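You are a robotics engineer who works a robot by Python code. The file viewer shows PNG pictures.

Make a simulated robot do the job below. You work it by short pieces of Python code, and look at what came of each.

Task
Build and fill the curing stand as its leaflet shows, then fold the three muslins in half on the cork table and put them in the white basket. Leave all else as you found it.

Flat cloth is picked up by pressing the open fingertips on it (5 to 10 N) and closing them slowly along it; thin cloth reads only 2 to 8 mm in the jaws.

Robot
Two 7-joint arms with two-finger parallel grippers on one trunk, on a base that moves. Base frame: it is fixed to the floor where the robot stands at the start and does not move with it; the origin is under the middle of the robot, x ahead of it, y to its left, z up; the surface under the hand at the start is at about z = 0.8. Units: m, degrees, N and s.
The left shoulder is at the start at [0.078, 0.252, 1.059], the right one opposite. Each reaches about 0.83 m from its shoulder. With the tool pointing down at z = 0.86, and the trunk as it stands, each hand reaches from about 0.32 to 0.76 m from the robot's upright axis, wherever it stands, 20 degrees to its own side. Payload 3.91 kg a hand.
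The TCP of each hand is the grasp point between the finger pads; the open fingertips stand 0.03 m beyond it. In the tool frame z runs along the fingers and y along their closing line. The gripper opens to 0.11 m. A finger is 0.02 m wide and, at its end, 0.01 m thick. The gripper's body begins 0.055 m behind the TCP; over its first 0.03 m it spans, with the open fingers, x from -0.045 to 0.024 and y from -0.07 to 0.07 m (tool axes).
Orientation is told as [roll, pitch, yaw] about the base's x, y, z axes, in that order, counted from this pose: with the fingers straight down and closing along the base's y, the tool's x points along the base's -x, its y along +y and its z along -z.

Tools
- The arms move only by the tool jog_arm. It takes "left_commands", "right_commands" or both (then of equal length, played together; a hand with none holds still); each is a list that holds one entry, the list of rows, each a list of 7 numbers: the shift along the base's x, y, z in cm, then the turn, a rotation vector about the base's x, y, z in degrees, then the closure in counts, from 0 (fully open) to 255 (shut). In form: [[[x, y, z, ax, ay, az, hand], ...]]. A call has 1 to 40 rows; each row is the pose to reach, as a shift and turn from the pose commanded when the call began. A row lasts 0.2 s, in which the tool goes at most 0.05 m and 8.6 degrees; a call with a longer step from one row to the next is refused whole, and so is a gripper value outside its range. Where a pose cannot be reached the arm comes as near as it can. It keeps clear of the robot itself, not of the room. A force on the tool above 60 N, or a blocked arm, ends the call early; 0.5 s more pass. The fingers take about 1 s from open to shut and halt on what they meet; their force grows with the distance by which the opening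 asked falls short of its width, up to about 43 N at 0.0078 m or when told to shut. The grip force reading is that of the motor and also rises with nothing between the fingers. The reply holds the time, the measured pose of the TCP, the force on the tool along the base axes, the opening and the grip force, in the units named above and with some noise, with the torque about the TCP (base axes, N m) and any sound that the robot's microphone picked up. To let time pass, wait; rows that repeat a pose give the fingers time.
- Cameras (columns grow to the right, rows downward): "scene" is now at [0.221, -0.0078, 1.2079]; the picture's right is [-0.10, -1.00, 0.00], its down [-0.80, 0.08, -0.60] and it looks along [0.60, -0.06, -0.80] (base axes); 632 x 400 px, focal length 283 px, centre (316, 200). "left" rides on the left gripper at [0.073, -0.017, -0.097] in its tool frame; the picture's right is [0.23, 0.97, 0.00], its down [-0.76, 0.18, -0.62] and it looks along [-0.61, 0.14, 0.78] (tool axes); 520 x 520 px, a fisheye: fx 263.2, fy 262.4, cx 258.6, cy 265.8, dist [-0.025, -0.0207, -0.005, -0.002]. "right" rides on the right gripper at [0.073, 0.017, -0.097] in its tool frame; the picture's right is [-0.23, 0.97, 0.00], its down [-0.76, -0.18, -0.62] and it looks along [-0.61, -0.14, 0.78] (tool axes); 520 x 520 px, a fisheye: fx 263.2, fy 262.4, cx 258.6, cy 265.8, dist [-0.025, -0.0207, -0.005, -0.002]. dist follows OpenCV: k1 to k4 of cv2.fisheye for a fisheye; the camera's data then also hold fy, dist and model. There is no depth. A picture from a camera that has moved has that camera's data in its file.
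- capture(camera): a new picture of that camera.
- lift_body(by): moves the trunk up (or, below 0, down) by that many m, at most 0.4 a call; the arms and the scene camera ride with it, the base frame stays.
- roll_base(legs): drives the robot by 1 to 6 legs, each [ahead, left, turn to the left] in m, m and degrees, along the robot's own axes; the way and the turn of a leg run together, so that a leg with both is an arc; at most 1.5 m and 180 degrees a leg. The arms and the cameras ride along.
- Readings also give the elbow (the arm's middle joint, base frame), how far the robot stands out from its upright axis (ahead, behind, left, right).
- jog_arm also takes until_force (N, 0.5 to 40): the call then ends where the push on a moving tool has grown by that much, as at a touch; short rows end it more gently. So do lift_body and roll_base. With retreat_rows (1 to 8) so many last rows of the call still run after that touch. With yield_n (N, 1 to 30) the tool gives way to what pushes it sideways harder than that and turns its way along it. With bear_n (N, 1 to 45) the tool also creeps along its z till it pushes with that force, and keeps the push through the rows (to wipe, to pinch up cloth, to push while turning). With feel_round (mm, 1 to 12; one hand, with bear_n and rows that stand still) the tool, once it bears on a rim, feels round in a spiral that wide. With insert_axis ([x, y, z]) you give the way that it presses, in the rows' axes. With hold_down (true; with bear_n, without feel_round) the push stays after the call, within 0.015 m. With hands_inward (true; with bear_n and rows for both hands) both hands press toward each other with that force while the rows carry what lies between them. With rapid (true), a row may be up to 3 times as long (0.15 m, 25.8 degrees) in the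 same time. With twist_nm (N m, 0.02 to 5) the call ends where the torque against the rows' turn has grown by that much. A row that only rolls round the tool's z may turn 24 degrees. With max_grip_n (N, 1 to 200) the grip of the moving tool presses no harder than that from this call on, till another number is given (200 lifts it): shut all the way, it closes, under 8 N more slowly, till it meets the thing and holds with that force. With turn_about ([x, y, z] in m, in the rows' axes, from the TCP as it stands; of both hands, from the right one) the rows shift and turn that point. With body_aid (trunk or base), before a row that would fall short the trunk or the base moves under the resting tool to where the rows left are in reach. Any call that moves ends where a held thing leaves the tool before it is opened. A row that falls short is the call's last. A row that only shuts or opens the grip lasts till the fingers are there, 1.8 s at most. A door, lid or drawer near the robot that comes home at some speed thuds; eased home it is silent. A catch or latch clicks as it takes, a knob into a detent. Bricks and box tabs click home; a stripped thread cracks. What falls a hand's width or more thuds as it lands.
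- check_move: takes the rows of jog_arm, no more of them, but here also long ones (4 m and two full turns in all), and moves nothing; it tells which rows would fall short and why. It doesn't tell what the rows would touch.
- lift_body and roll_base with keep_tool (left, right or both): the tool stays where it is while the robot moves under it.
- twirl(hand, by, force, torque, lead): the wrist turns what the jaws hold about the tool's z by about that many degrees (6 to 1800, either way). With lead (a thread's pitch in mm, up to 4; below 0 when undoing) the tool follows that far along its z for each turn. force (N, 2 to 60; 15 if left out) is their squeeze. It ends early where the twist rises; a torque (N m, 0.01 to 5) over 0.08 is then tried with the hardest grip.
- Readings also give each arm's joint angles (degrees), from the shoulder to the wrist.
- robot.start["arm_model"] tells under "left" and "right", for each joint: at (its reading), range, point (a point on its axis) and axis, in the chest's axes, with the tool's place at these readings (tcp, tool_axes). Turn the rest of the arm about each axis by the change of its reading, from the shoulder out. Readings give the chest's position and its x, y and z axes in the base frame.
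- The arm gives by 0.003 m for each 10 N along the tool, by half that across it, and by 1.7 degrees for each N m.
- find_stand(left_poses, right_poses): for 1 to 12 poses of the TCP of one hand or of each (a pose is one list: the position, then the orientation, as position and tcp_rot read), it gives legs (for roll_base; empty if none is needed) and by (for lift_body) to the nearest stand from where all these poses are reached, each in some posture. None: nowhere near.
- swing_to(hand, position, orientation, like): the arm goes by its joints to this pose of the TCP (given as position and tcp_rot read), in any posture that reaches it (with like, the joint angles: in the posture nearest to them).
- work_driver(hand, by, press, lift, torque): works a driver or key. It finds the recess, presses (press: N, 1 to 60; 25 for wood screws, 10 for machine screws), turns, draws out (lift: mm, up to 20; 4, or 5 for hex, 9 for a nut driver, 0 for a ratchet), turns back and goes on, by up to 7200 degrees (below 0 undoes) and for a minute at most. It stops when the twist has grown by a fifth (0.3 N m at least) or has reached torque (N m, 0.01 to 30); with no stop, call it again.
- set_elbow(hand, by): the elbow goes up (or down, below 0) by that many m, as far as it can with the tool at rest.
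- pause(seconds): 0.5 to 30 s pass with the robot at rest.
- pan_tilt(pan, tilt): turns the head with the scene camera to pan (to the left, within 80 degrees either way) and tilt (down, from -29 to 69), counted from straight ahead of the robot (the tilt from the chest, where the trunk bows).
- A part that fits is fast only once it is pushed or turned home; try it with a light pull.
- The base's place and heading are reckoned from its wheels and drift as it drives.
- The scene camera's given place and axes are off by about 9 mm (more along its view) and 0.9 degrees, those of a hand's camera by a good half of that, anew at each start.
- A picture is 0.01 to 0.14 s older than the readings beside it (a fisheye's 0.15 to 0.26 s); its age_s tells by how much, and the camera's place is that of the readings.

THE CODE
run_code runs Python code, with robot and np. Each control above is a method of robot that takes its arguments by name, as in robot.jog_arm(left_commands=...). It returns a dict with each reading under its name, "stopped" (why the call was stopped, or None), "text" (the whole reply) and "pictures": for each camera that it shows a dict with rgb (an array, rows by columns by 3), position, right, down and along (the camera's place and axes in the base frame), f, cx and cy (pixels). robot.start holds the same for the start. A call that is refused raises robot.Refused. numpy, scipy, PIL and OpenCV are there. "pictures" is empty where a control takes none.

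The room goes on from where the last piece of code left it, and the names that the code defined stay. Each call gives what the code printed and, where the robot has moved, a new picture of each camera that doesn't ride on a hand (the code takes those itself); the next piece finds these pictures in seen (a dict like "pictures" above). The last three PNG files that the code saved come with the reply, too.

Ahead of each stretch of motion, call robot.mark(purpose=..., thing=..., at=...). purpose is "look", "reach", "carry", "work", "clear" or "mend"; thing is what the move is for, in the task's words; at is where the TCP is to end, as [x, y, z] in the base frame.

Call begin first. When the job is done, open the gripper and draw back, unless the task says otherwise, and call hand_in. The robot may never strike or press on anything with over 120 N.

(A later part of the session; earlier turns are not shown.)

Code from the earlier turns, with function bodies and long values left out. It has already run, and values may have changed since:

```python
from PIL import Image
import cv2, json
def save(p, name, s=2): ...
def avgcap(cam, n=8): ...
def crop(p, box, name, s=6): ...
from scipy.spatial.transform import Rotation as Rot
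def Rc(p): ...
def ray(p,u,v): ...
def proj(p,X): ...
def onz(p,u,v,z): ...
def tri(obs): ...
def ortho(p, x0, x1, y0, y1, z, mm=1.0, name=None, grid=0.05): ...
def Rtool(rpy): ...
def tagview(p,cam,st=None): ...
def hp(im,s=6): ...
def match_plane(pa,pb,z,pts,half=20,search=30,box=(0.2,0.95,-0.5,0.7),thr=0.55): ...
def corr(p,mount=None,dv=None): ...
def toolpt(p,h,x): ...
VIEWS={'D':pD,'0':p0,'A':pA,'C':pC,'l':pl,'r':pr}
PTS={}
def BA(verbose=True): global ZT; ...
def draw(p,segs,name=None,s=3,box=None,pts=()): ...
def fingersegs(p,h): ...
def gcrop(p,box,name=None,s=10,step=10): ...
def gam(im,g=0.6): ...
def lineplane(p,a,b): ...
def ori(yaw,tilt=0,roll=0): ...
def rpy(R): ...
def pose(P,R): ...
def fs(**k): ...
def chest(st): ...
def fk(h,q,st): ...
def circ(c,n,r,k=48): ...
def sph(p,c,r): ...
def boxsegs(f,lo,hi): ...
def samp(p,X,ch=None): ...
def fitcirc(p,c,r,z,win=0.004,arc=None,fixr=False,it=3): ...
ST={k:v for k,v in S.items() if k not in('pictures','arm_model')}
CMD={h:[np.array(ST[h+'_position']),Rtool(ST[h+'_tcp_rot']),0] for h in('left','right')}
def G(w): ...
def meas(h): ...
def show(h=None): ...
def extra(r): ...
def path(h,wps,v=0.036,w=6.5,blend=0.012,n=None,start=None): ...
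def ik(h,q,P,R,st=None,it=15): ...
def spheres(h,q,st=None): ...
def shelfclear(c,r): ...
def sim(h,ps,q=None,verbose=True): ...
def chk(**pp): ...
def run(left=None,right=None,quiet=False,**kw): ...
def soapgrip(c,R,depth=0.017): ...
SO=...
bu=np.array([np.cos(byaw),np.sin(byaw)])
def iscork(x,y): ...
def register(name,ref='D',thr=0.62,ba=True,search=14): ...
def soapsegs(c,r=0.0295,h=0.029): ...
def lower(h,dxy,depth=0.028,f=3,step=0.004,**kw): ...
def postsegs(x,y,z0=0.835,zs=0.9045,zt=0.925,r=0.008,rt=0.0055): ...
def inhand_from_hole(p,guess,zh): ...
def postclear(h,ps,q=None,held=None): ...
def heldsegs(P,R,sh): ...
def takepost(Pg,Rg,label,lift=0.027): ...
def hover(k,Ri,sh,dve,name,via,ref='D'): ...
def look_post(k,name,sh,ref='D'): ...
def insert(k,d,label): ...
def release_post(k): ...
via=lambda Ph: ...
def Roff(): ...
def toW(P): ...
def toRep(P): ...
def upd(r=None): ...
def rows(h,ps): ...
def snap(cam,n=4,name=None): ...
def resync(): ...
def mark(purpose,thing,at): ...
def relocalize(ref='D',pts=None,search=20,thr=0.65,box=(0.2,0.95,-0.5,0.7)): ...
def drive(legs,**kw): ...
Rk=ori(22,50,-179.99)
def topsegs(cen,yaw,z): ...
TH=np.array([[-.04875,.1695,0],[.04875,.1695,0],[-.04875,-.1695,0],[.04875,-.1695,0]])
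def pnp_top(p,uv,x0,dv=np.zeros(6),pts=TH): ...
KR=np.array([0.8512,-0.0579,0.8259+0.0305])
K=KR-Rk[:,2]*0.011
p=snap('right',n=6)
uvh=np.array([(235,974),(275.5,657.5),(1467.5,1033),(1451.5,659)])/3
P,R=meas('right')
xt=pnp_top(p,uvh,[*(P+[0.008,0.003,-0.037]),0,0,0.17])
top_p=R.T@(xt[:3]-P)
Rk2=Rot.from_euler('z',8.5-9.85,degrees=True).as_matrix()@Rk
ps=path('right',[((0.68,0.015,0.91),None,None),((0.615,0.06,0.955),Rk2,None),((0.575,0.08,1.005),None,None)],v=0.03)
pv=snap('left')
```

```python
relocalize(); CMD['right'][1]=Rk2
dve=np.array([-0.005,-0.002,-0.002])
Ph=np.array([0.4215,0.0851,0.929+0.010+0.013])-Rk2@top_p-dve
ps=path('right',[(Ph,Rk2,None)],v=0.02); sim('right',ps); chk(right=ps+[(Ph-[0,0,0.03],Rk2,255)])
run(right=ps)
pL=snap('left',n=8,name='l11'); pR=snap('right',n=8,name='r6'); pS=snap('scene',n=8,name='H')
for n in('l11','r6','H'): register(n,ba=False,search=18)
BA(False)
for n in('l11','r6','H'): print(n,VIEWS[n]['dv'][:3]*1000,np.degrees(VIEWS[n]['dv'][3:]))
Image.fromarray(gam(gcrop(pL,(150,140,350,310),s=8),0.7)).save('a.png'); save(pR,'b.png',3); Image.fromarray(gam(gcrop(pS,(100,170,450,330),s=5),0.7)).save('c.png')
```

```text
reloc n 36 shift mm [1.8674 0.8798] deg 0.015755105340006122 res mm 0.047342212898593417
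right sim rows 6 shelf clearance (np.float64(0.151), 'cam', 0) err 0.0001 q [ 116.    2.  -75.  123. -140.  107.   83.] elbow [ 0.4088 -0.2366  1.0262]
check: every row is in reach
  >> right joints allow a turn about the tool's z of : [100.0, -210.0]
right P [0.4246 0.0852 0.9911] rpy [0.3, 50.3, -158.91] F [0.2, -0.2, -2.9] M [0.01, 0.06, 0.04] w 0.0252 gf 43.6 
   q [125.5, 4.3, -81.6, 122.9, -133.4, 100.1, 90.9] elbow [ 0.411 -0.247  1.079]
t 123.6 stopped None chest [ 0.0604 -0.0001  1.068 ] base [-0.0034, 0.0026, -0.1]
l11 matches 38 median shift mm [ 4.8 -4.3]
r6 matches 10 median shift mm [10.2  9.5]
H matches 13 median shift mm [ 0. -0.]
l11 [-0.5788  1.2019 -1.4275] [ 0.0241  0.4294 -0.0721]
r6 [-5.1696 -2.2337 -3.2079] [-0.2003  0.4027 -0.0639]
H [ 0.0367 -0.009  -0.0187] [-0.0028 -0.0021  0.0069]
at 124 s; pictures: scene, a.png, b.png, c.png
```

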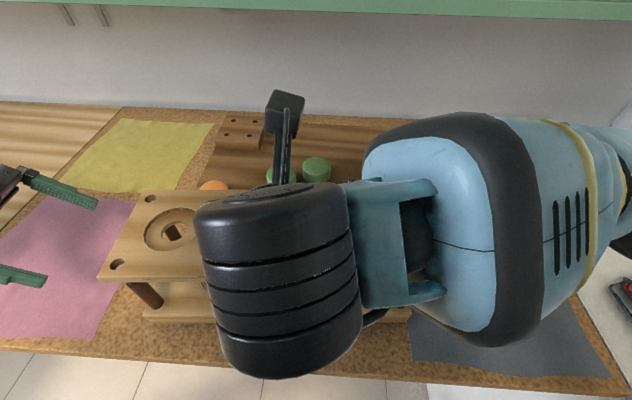

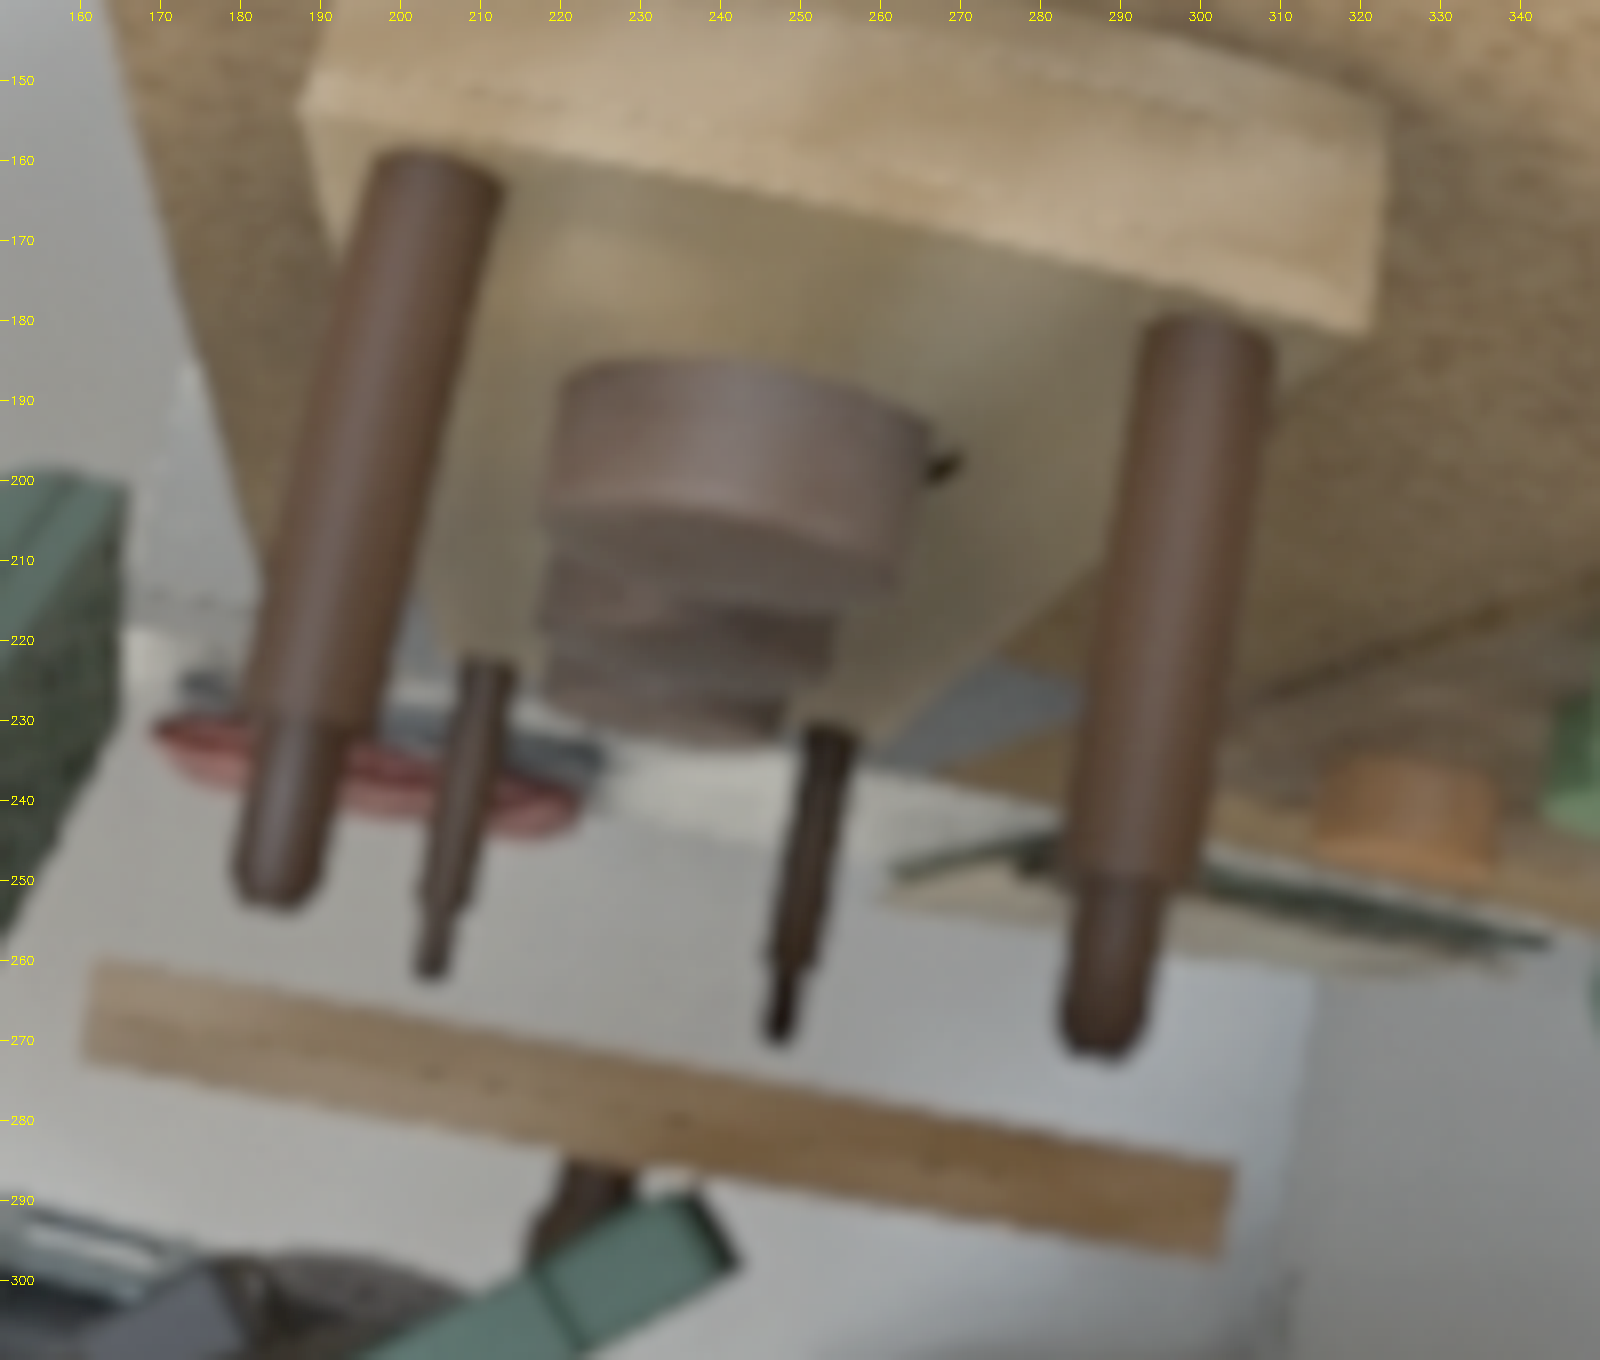

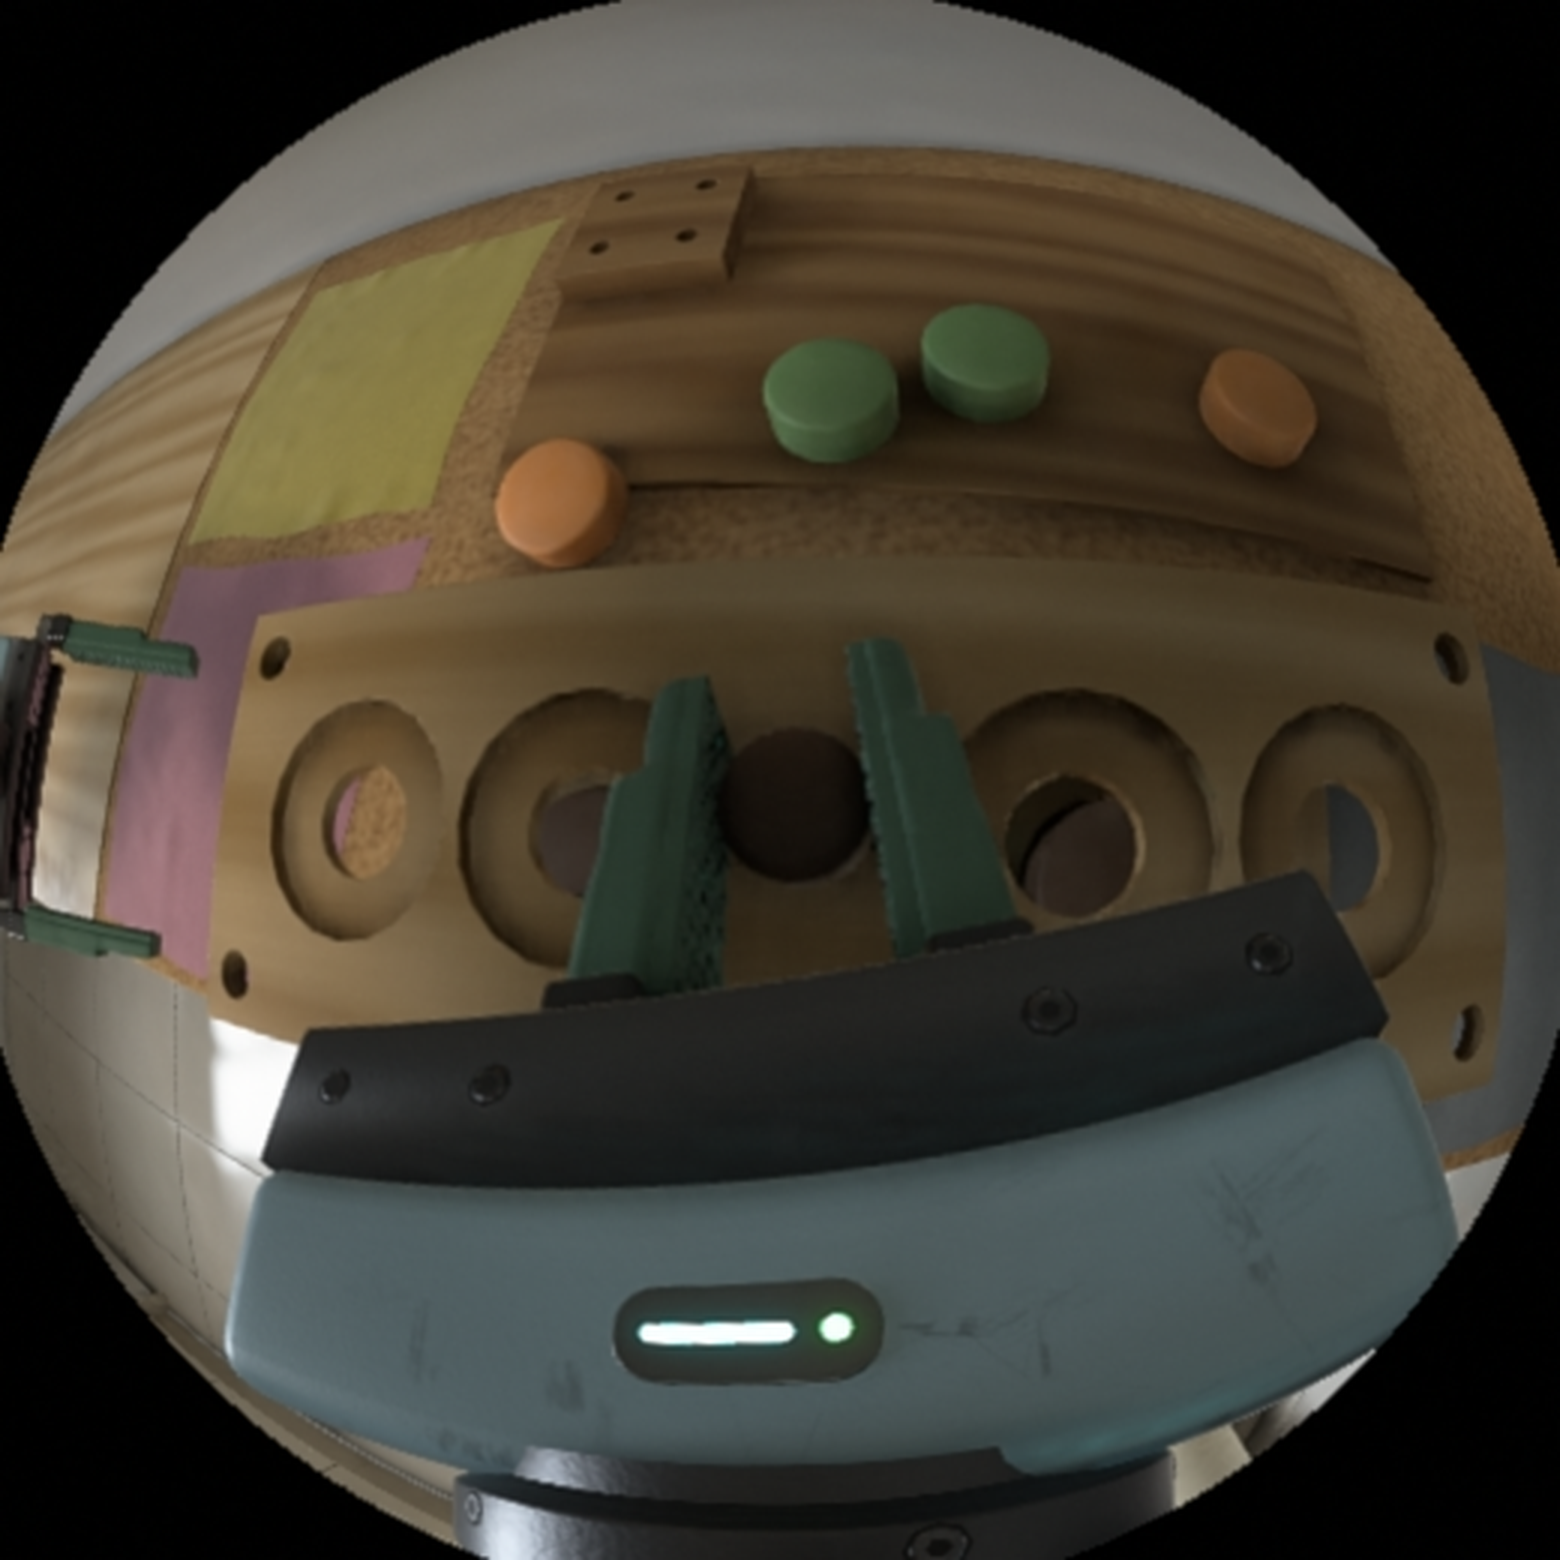

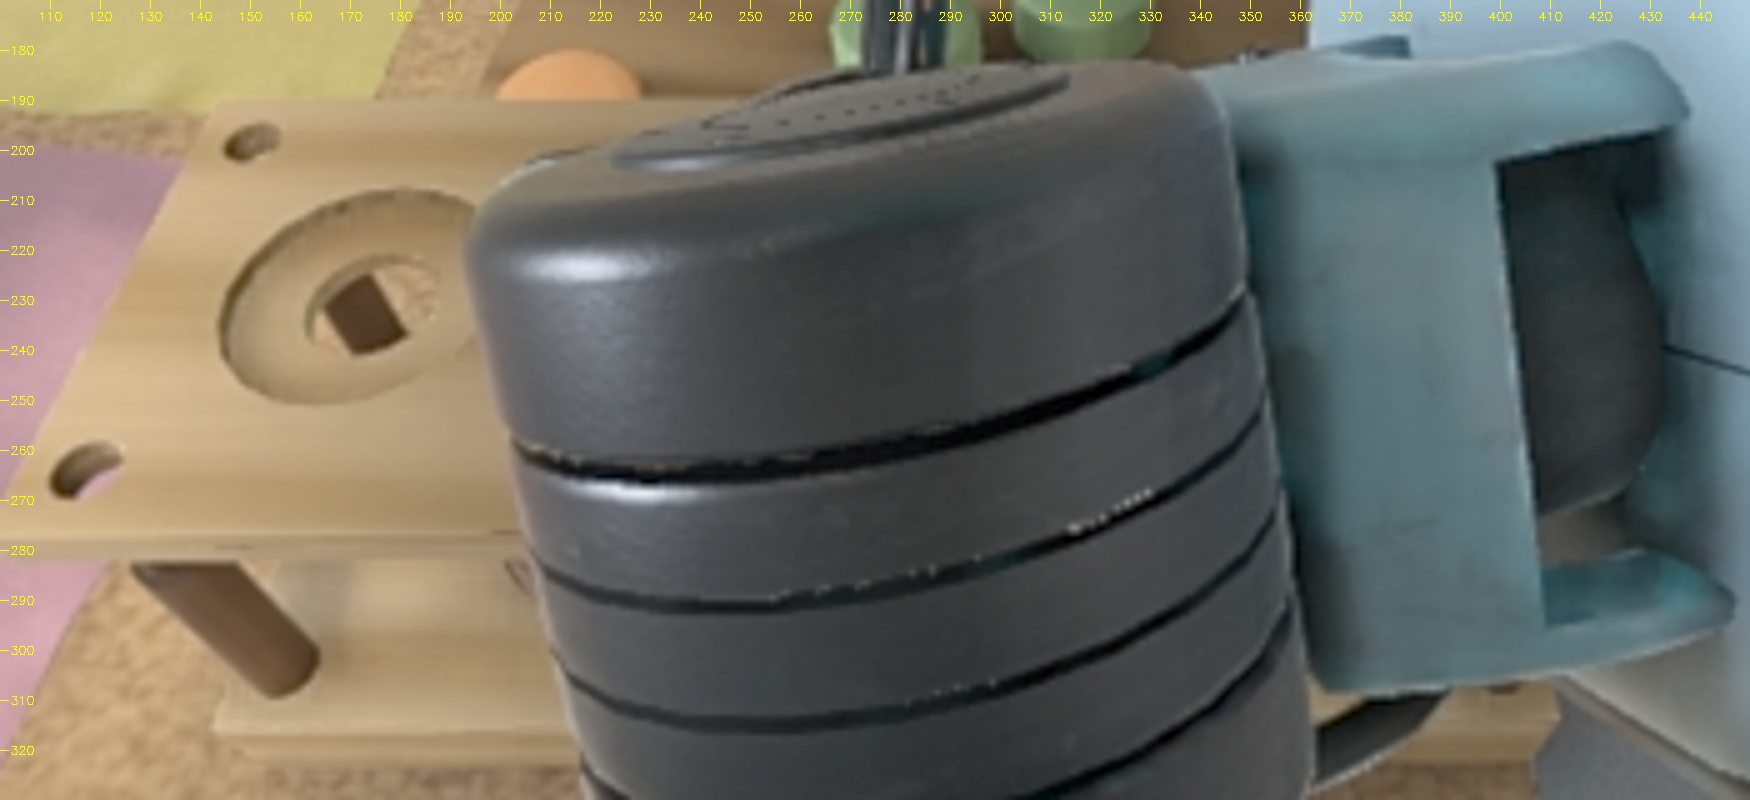

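```python
rowsim=[]
for nm in('F','G'):
    p=VIEWS[nm]; c=corr(p); row=[]
    for k in('NL','FL','NR','FR'):
        X=np.array([*PTS[k][:2],0.9285]); u,v=proj(c,X).astype(int)
        im=gcrop(p,(u-12,v-10,u+14,v+16),s=16,step=5)
        for z,r in((0.9285,0.003),(0.925,0.0055),(0.9065,0.008)):
            uv=(proj(c,circ((*PTS[k][:2],z),(0,0,1),r))-[u-12,v-10])*16; cv2.polylines(im,[uv.astype(np.int32)],False,(255,0,0),1,cv2.LINE_AA)
        row.append(im)
    rowsim.append(np.hstack(row))
Image.fromarray(gam(np.vstack(rowsim),0.55)).save('a.png')
cL,cR,cS=corr(pL),corr(pR),corr(pS)
xt=pnp_top(pR,uvh,[0.42,0.085,0.95,0,0,0.15],dv=pR['dv'])
print(proj(cR,[[0.7575,0.2368,.836],[0.7532,0.2905,.836],[0.8165,0.2409,.836],[0.8122,0.2945,.836]])*3)
Rt=Rot.from_rotvec(xt[3:]); print('scene pred',proj(cS,Rt.apply(TH[:2])+xt[:3]))
f=lambda v:Rt.apply(v)+xt[:3]
sg=boxsegs(f,(-.0655,-.186,-.012),(.0655,.186,0))+[[(*PTS[k][:2],0.838),(*PTS[k][:2],0.9285)] for k in('NL','FL','NR','FR')]+[[f(t),f(t-[0,0,0.02])] for t in TH]
draw(cL,sg,'b.png',s=8,box=(150,140,350,310))
```

```text
top [0.4212 0.0848 0.95  ] rot deg [-0.1231 -0.241   8.5531] res [ 0.08 -0.06 -0.09  0.02  0.08 -0.   -0.06  0.05]
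[[686.4304 234.5415]
 [600.4475 246.7043]
 [705.9323 184.3033]
 [625.4531 195.7444]]
scene pred [[116.8677 264.8359]
 [150.3741 199.104 ]]
at 124 s; pictures: a.png, b.png
```

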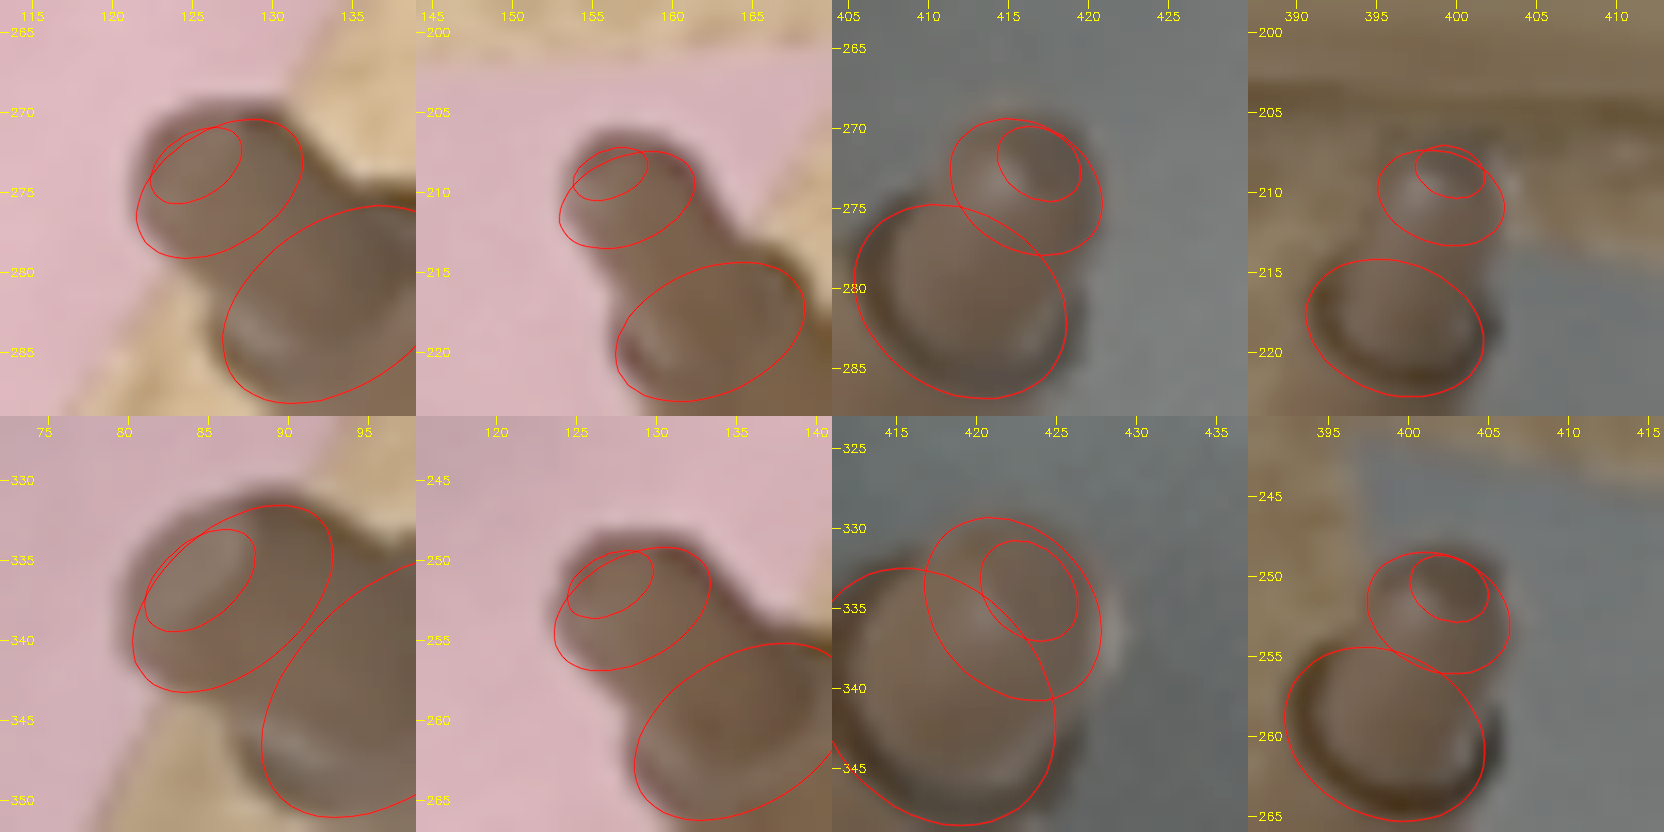

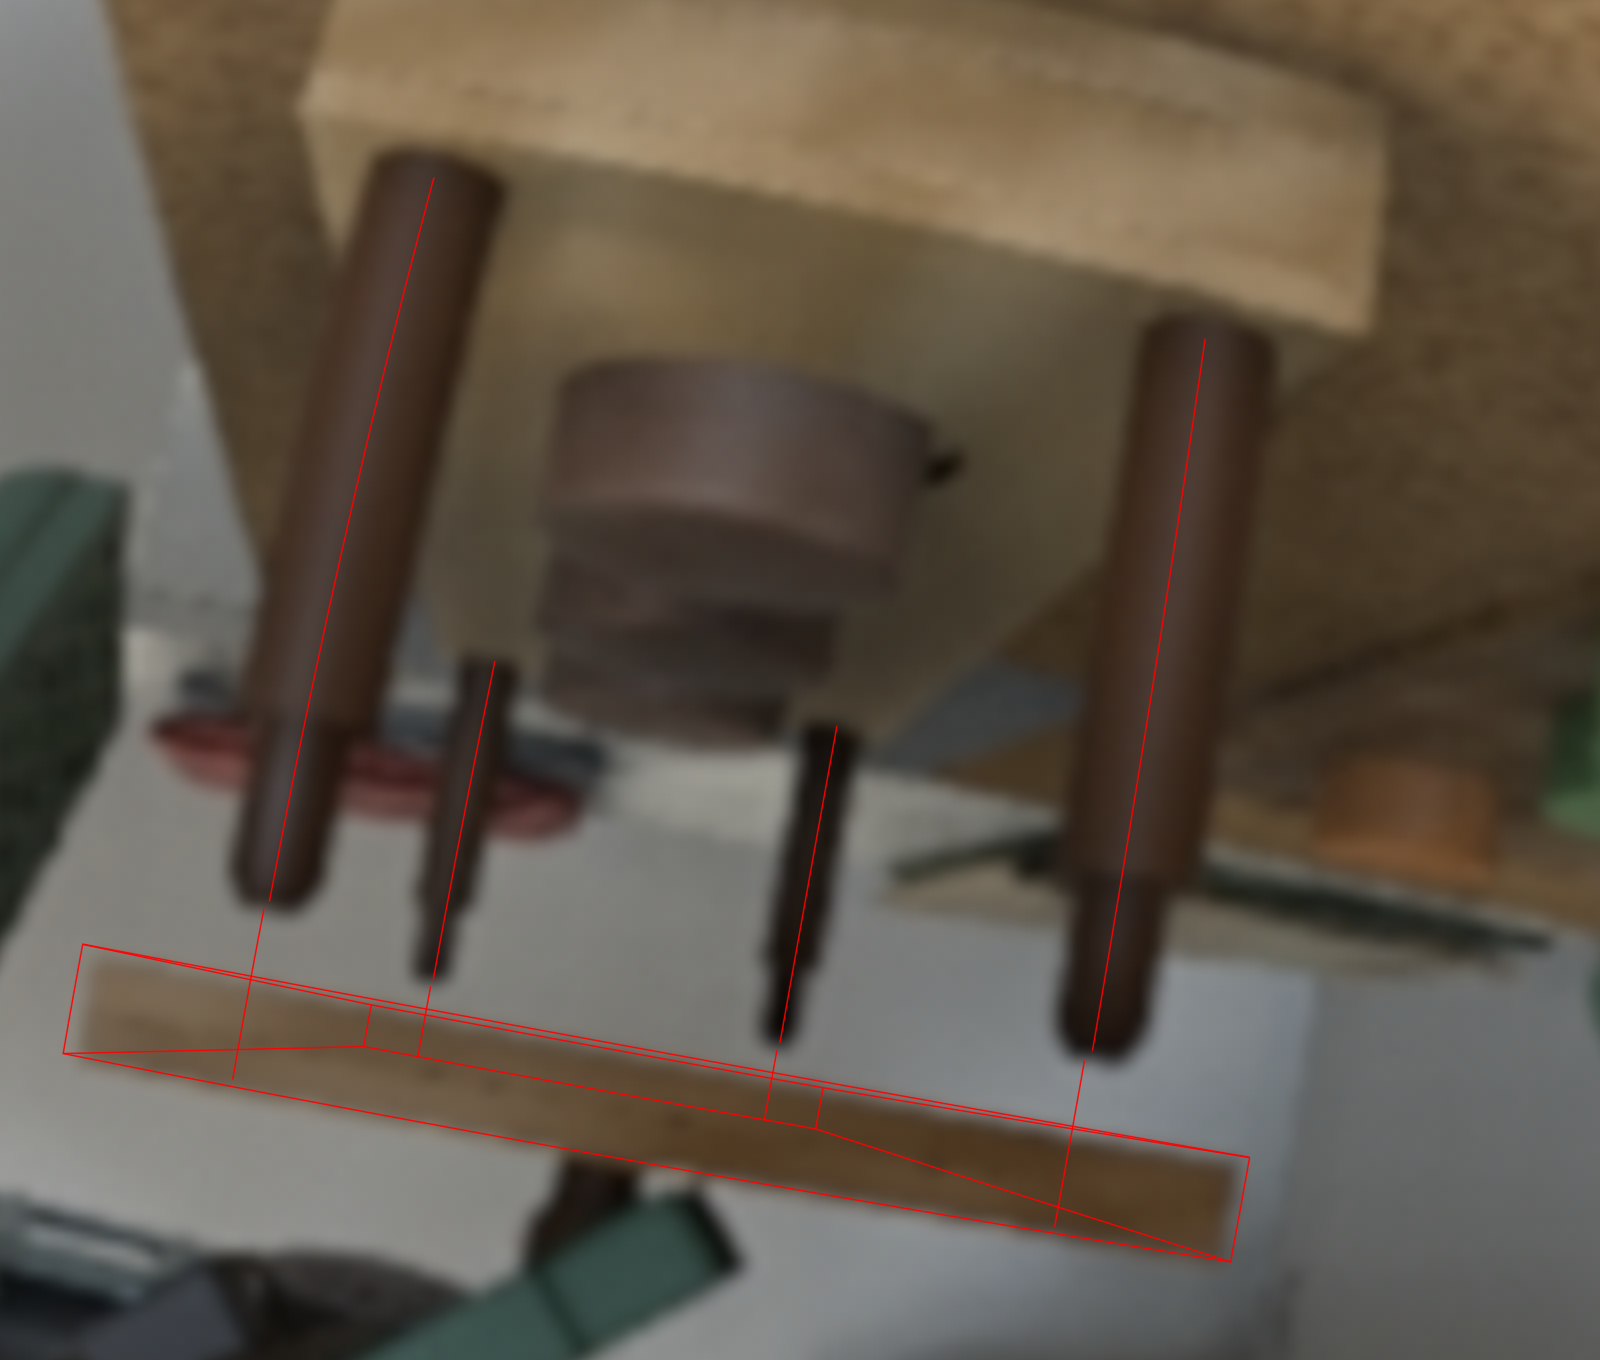

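```python
F0=np.array(ST['right_ft_force']); z0=meas('right')[0][2]
mark('work','top of the stand onto the four posts',CMD['right'][0]-[0,0,0.032])
r=lower('right',(0.0006,0.0003),depth=0.042,f=9,step=0.003)
print('sank',z0-meas('right')[0][2],'dF',np.array(ST['right_ft_force'])-F0)
pL=snap('left'); pR=snap('right'); Image.fromarray(gam(gcrop(pL,(150,140,350,310),s=6),0.7)).save('a.png'); save(pR,'b.png',2)
```

```text
>> right joints allow a turn about the tool's z of : [110.0, -190.0]
  >> stopped in row 13 (right hand) : the force on the tool changed by as much as was asked; the commanded pose now lies on the row's line, as far along as the tool got
right P [0.4254 0.0851 0.9607] rpy [0.3, 50.4, -159.11] F [-0.1, -0.1, -0.1] M [0.01, -0.06, -0.02] w 0.0252 gf 42.6 
   q [122.6, 4.5, -85.4, 123.6, -137.9, 99.1, 92.3] elbow [ 0.411 -0.248  1.06 ]
t 126.7 stopped stopped in row 13 (right hand): the force on the tool changed by as much as was asked; the commanded pose now lies on the row's line, as far along as the tool got chest [ 0.0603 -0.0001  1.068 ] base [-0.0034, 0.0026, -0.1]
sank 0.030399999999999983 dF [-0.3  0.1  2.8]
at 127 s; pictures: scene, a.png, b.png
```

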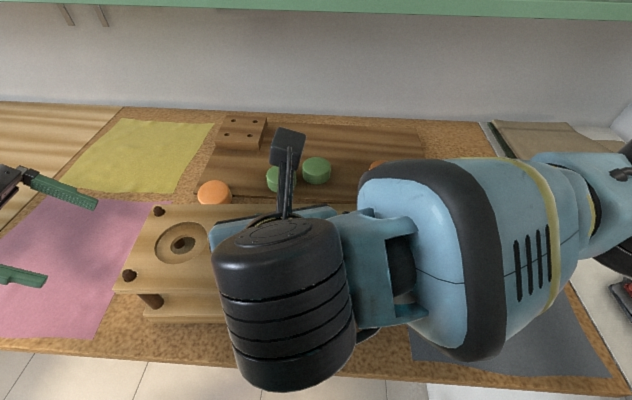

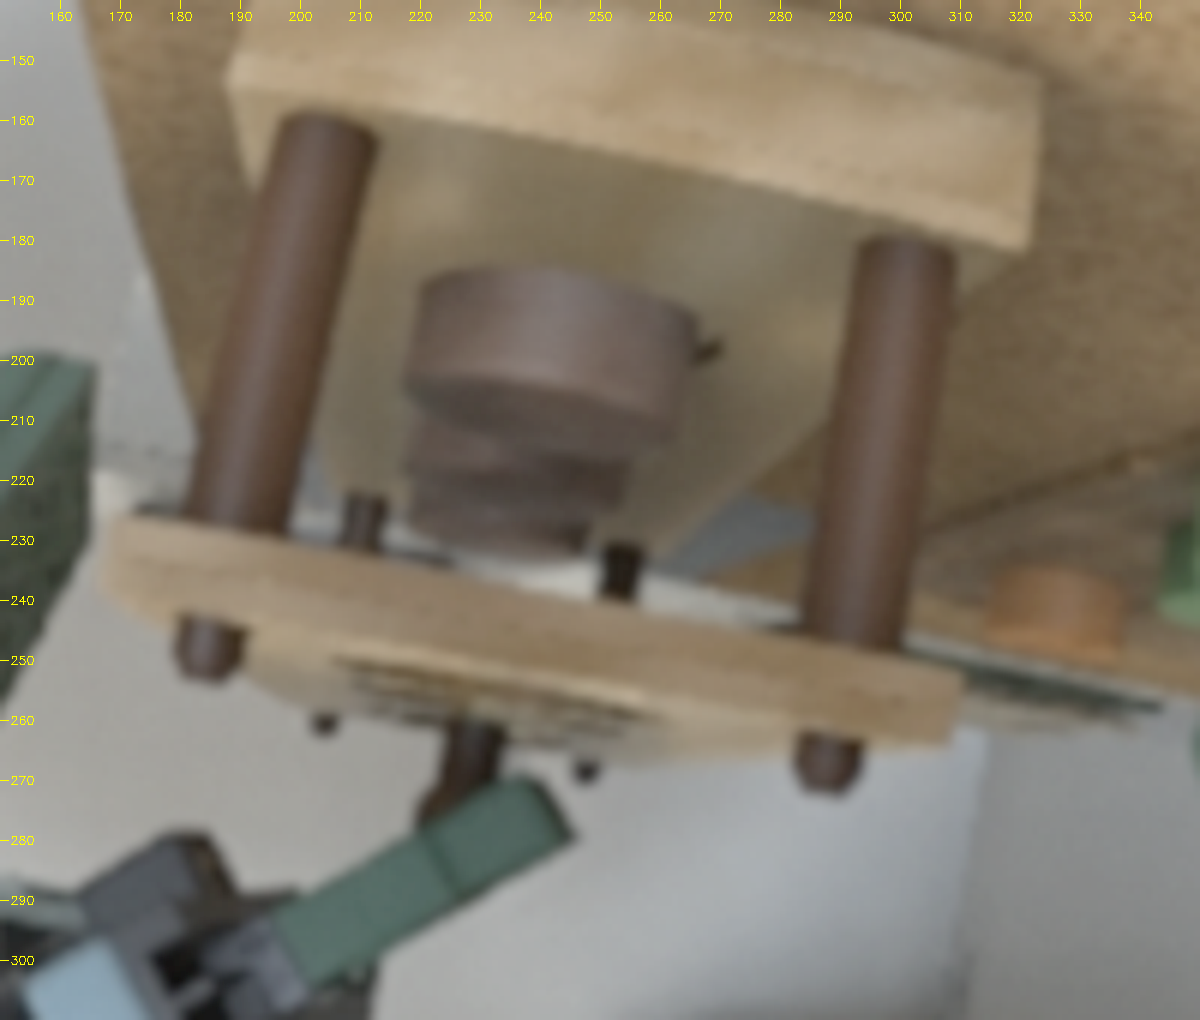

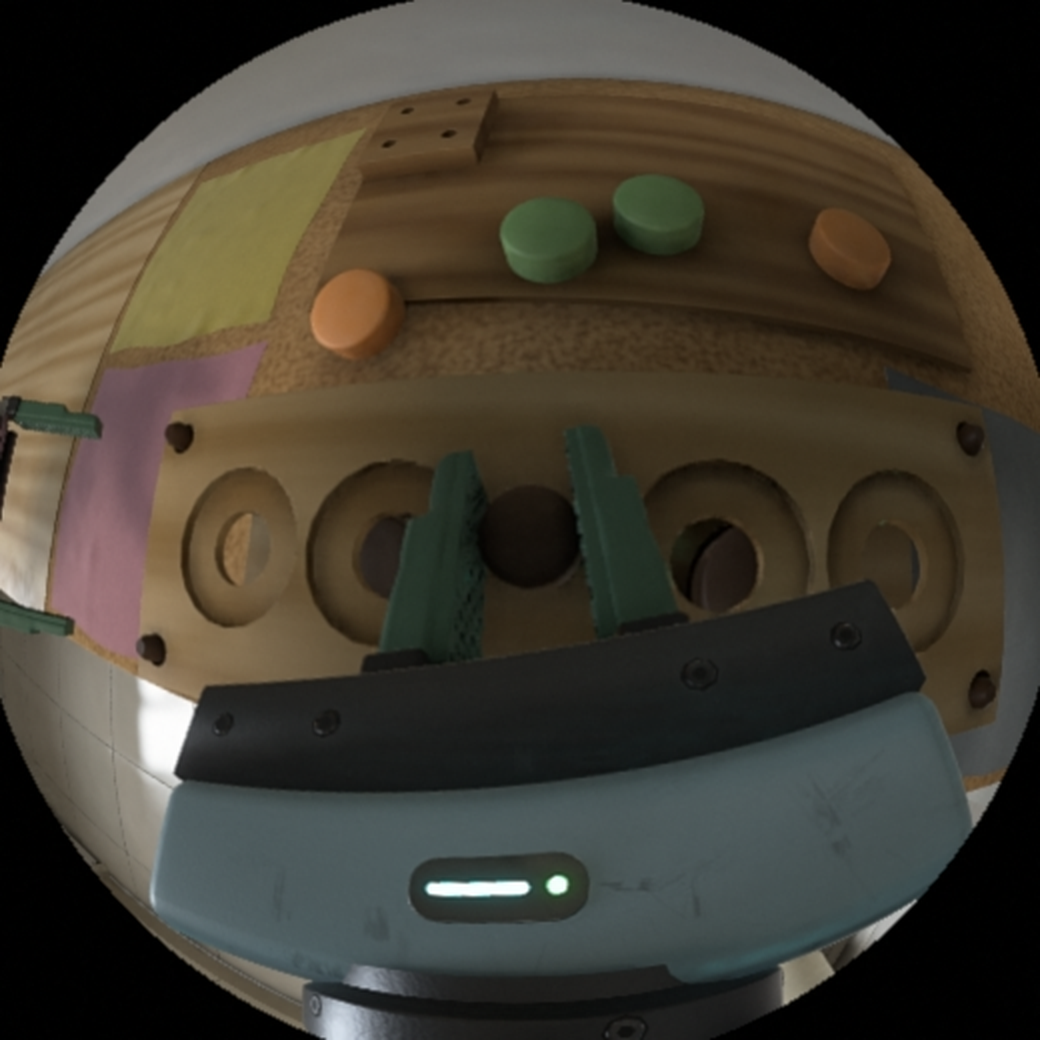

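```python
byaw=np.radians(8.55); bu=np.array([np.cos(byaw),np.sin(byaw)]); bv=np.array([-np.sin(byaw),np.cos(byaw)]); bc=np.array([0.4218,0.0851]); ZP=0.919
TP={k:bc+b*bv for k,b in(('oL',.1245),('gL',.0547),('gR',-.0547),('oR',-.1245))}
SO.update(gL=(0.636,0.134,0.8365),gR=(0.6705,0.065,0.8365),oR=(0.681,-0.077,0.8365),oL=(0.5665,0.2545,0.834))
ONTOP=[]; LOOSE=['gL','gR','oL','oR']
def objclear(h,ps,q=None,skip=(),held=None,tips=True):
    q=ST[h+'_joint angles'] if q is None else q; worst=(9,)
    obs=[(PTS[k][:2],0.006,0.929,k) for k in('NL','NR','FL','FR')]+[(bc,0.012,0.958,'knob')]+[(TP[k],0.03,0.943,'top'+k) for k in ONTOP]+[(np.array(SO[k][:2]),0.03,0.837,k) for k in LOOSE]
    for i,(p_,r_,g_) in enumerate(ps):
        q,e=ik(h,q,p_,r_); sp=spheres(h,q); w=0.055*(1-g_/255) if held is None else 0.03
        if tips: sp+=[('finger',p_+r_@np.array([0,s*(w+0.006),z]),0.011) for s in(-1,1) for z in(0.02,0,-0.025)]
        if held is not None: sp+=[('held',p_+r_@held+[0.02*np.cos(a),0.02*np.sin(a),-0.019],0.01) for a in np.arange(0,6.2,0.785)]
        for nm,c_,rad in sp:
            d2=c_[:2]-bc; d=np.sqrt(max(abs(d2@bu)-0.065,0)**2+max(abs(d2@bv)-0.186,0)**2+max(c_[2]-ZP,0)**2)-rad
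            if d<worst[0]: worst=(round(d,3),nm,'stand',i)
            for o,ro,zt,k in obs:
                if k in skip: continue
                d=np.hypot(max(np.linalg.norm(c_[:2]-o)-ro,0),max(c_[2]-zt,0))-rad
                if d<worst[0]: worst=(round(d,3),nm,k,i)
    print('  object clearance',worst); return worst[0]
P0,R_,_=CMD['right']; P0=P0.copy()
dvR=np.array([-0.008,-0.003,-0.003])
for hdg,t in((65,35),(70,30)):
    Rg=ori(hdg,t,-179.99); Pg=soapgrip(np.array(SO['gR']),Rg,0.016)-dvR; pre=Pg+[-0.004,-0.01,0.03]
    ps=path('right',[(P0+[-0.005,-0.002,0.04],None,G(.06),0.02),((0.54,0.06,0.985),ori(50,42,-179.99),G(.08)),(pre+[-0.03,0,0.02],Rg,None),(pre,None,None)],start=(P0,R_,G(.06)))
    q=sim('right',ps); objclear('right',ps[3:]); sim('right',[(Pg,Rg,0)],q); objclear('right',[(Pg,Rg,G(.08))],q,skip=('gR',)); chk(right=ps+[(Pg,Rg,0)])
```

```text
right sim rows 13 shelf clearance (np.float64(0.041), 'cam', 9) err 0.0002 q [114.   9. -78.  62. -93.  62. -15.] elbow [ 0.4079 -0.2763  1.0163]
  object clearance (np.float64(0.021), 'finger', 'gR', 9)
right sim rows 1 shelf clearance (np.float64(0.072), 'wrist', 0) err 0.0 q [112.   7. -79.  58. -94.  59. -17.] elbow [ 0.4066 -0.2621  1.0022]
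  object clearance (np.float64(0.009), 'finger', 'gL', 0)
check: every row is in reach
right sim rows 13 shelf clearance (np.float64(0.029), 'wrist', 11) err 0.0002 q [116.   5. -78.  54. -90.  68. -24.] elbow [ 0.4099 -0.2511  1.0267]
  object clearance (np.float64(0.021), 'finger', 'gR', 9)
right sim rows 1 shelf clearance (np.float64(0.059), 'wrist', 0) err 0.0 q [114.   2. -79.  50. -91.  65. -26.] elbow [ 0.408  -0.2356  1.0129]
  object clearance (np.float64(0.012), 'finger', 'gL', 0)
check: every row is in reach
at 127 s; pictures: scene
```

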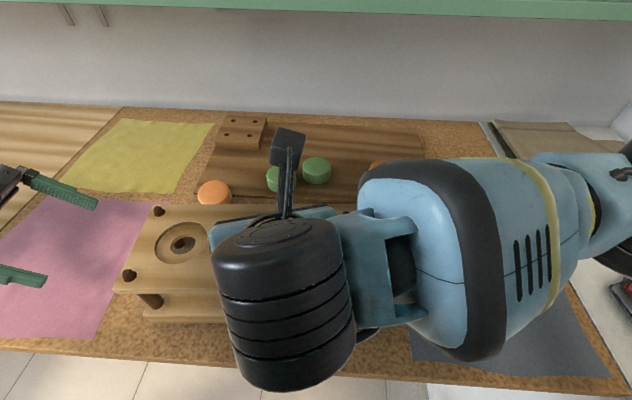

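```python
mark('clear','top of the stand',P0+[0,0,0.04])
run(right=[(P0,R_,G(.06))],quiet=True)
Rg=ori(70,35,-179.99); Pg=soapgrip(np.array(SO['gR']),Rg,0.016)-dvR; pre=Pg+[-0.004,-0.01,0.03]
mark('reach','green soap (right)',Pg)
ps=path('right',[(P0+[-0.005,-0.002,0.04],None,G(.06),0.02),((0.54,0.06,0.985),ori(50,42,-179.99),G(.08)),(pre+[-0.03,0,0.02],Rg,None),(pre,None,None)])
sim('right',ps); assert objclear('right',ps[3:])>0.012; run(right=ps)
p=snap('right',n=6); c=corr(p,dv=np.r_[dvR,0,0,0])
for k in('gR','gL'): print(k,fitcirc(c,SO[k],0.03,0.835,fixr=False))
draw(c,sum([soapsegs(SO[k],0.03) for k in('gR','gL','oR')],[]),'a.png',s=3)
```

```text
>> left_mean force : [2.33, 0.29, 1.98]
  >> right_mean force : [-0.07, -0.22, -0.03]
  >> right joints allow a turn about the tool's z of : [110.0, -190.0]
right sim rows 13 shelf clearance (np.float64(0.04), 'cam', 9) err 0.0002 q [114.   8. -77.  59. -90.  63. -24.] elbow [ 0.4083 -0.2705  1.0158]
  object clearance (np.float64(0.021), 'finger', 'gR', 9)
  >> right joints allow a turn about the tool's z of : [200.0, -140.0]
right P [0.6687 0.0433 0.8829] rpy [-0.1, 34.6, -109.81] F [0.1, 0.1, 0.1] M [0.0, 0.01, 0.0] w 0.0807 gf 0.0 
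   q [115.0, 8.2, -78.2, 58.4, -88.7, 63.0, -23.9] elbow [ 0.409 -0.27   1.018]
t 130.2 stopped None chest [ 0.0603 -0.0002  1.0673] base [-0.0034, 0.0025, -0.1]
gR (array([0.6679, 0.0676, 0.0303]), 0.1731381997958566)
gL (array([0.6318, 0.1368, 0.03  ]), 0.2567937440257393)
at 130 s; pictures: scene, a.png
```

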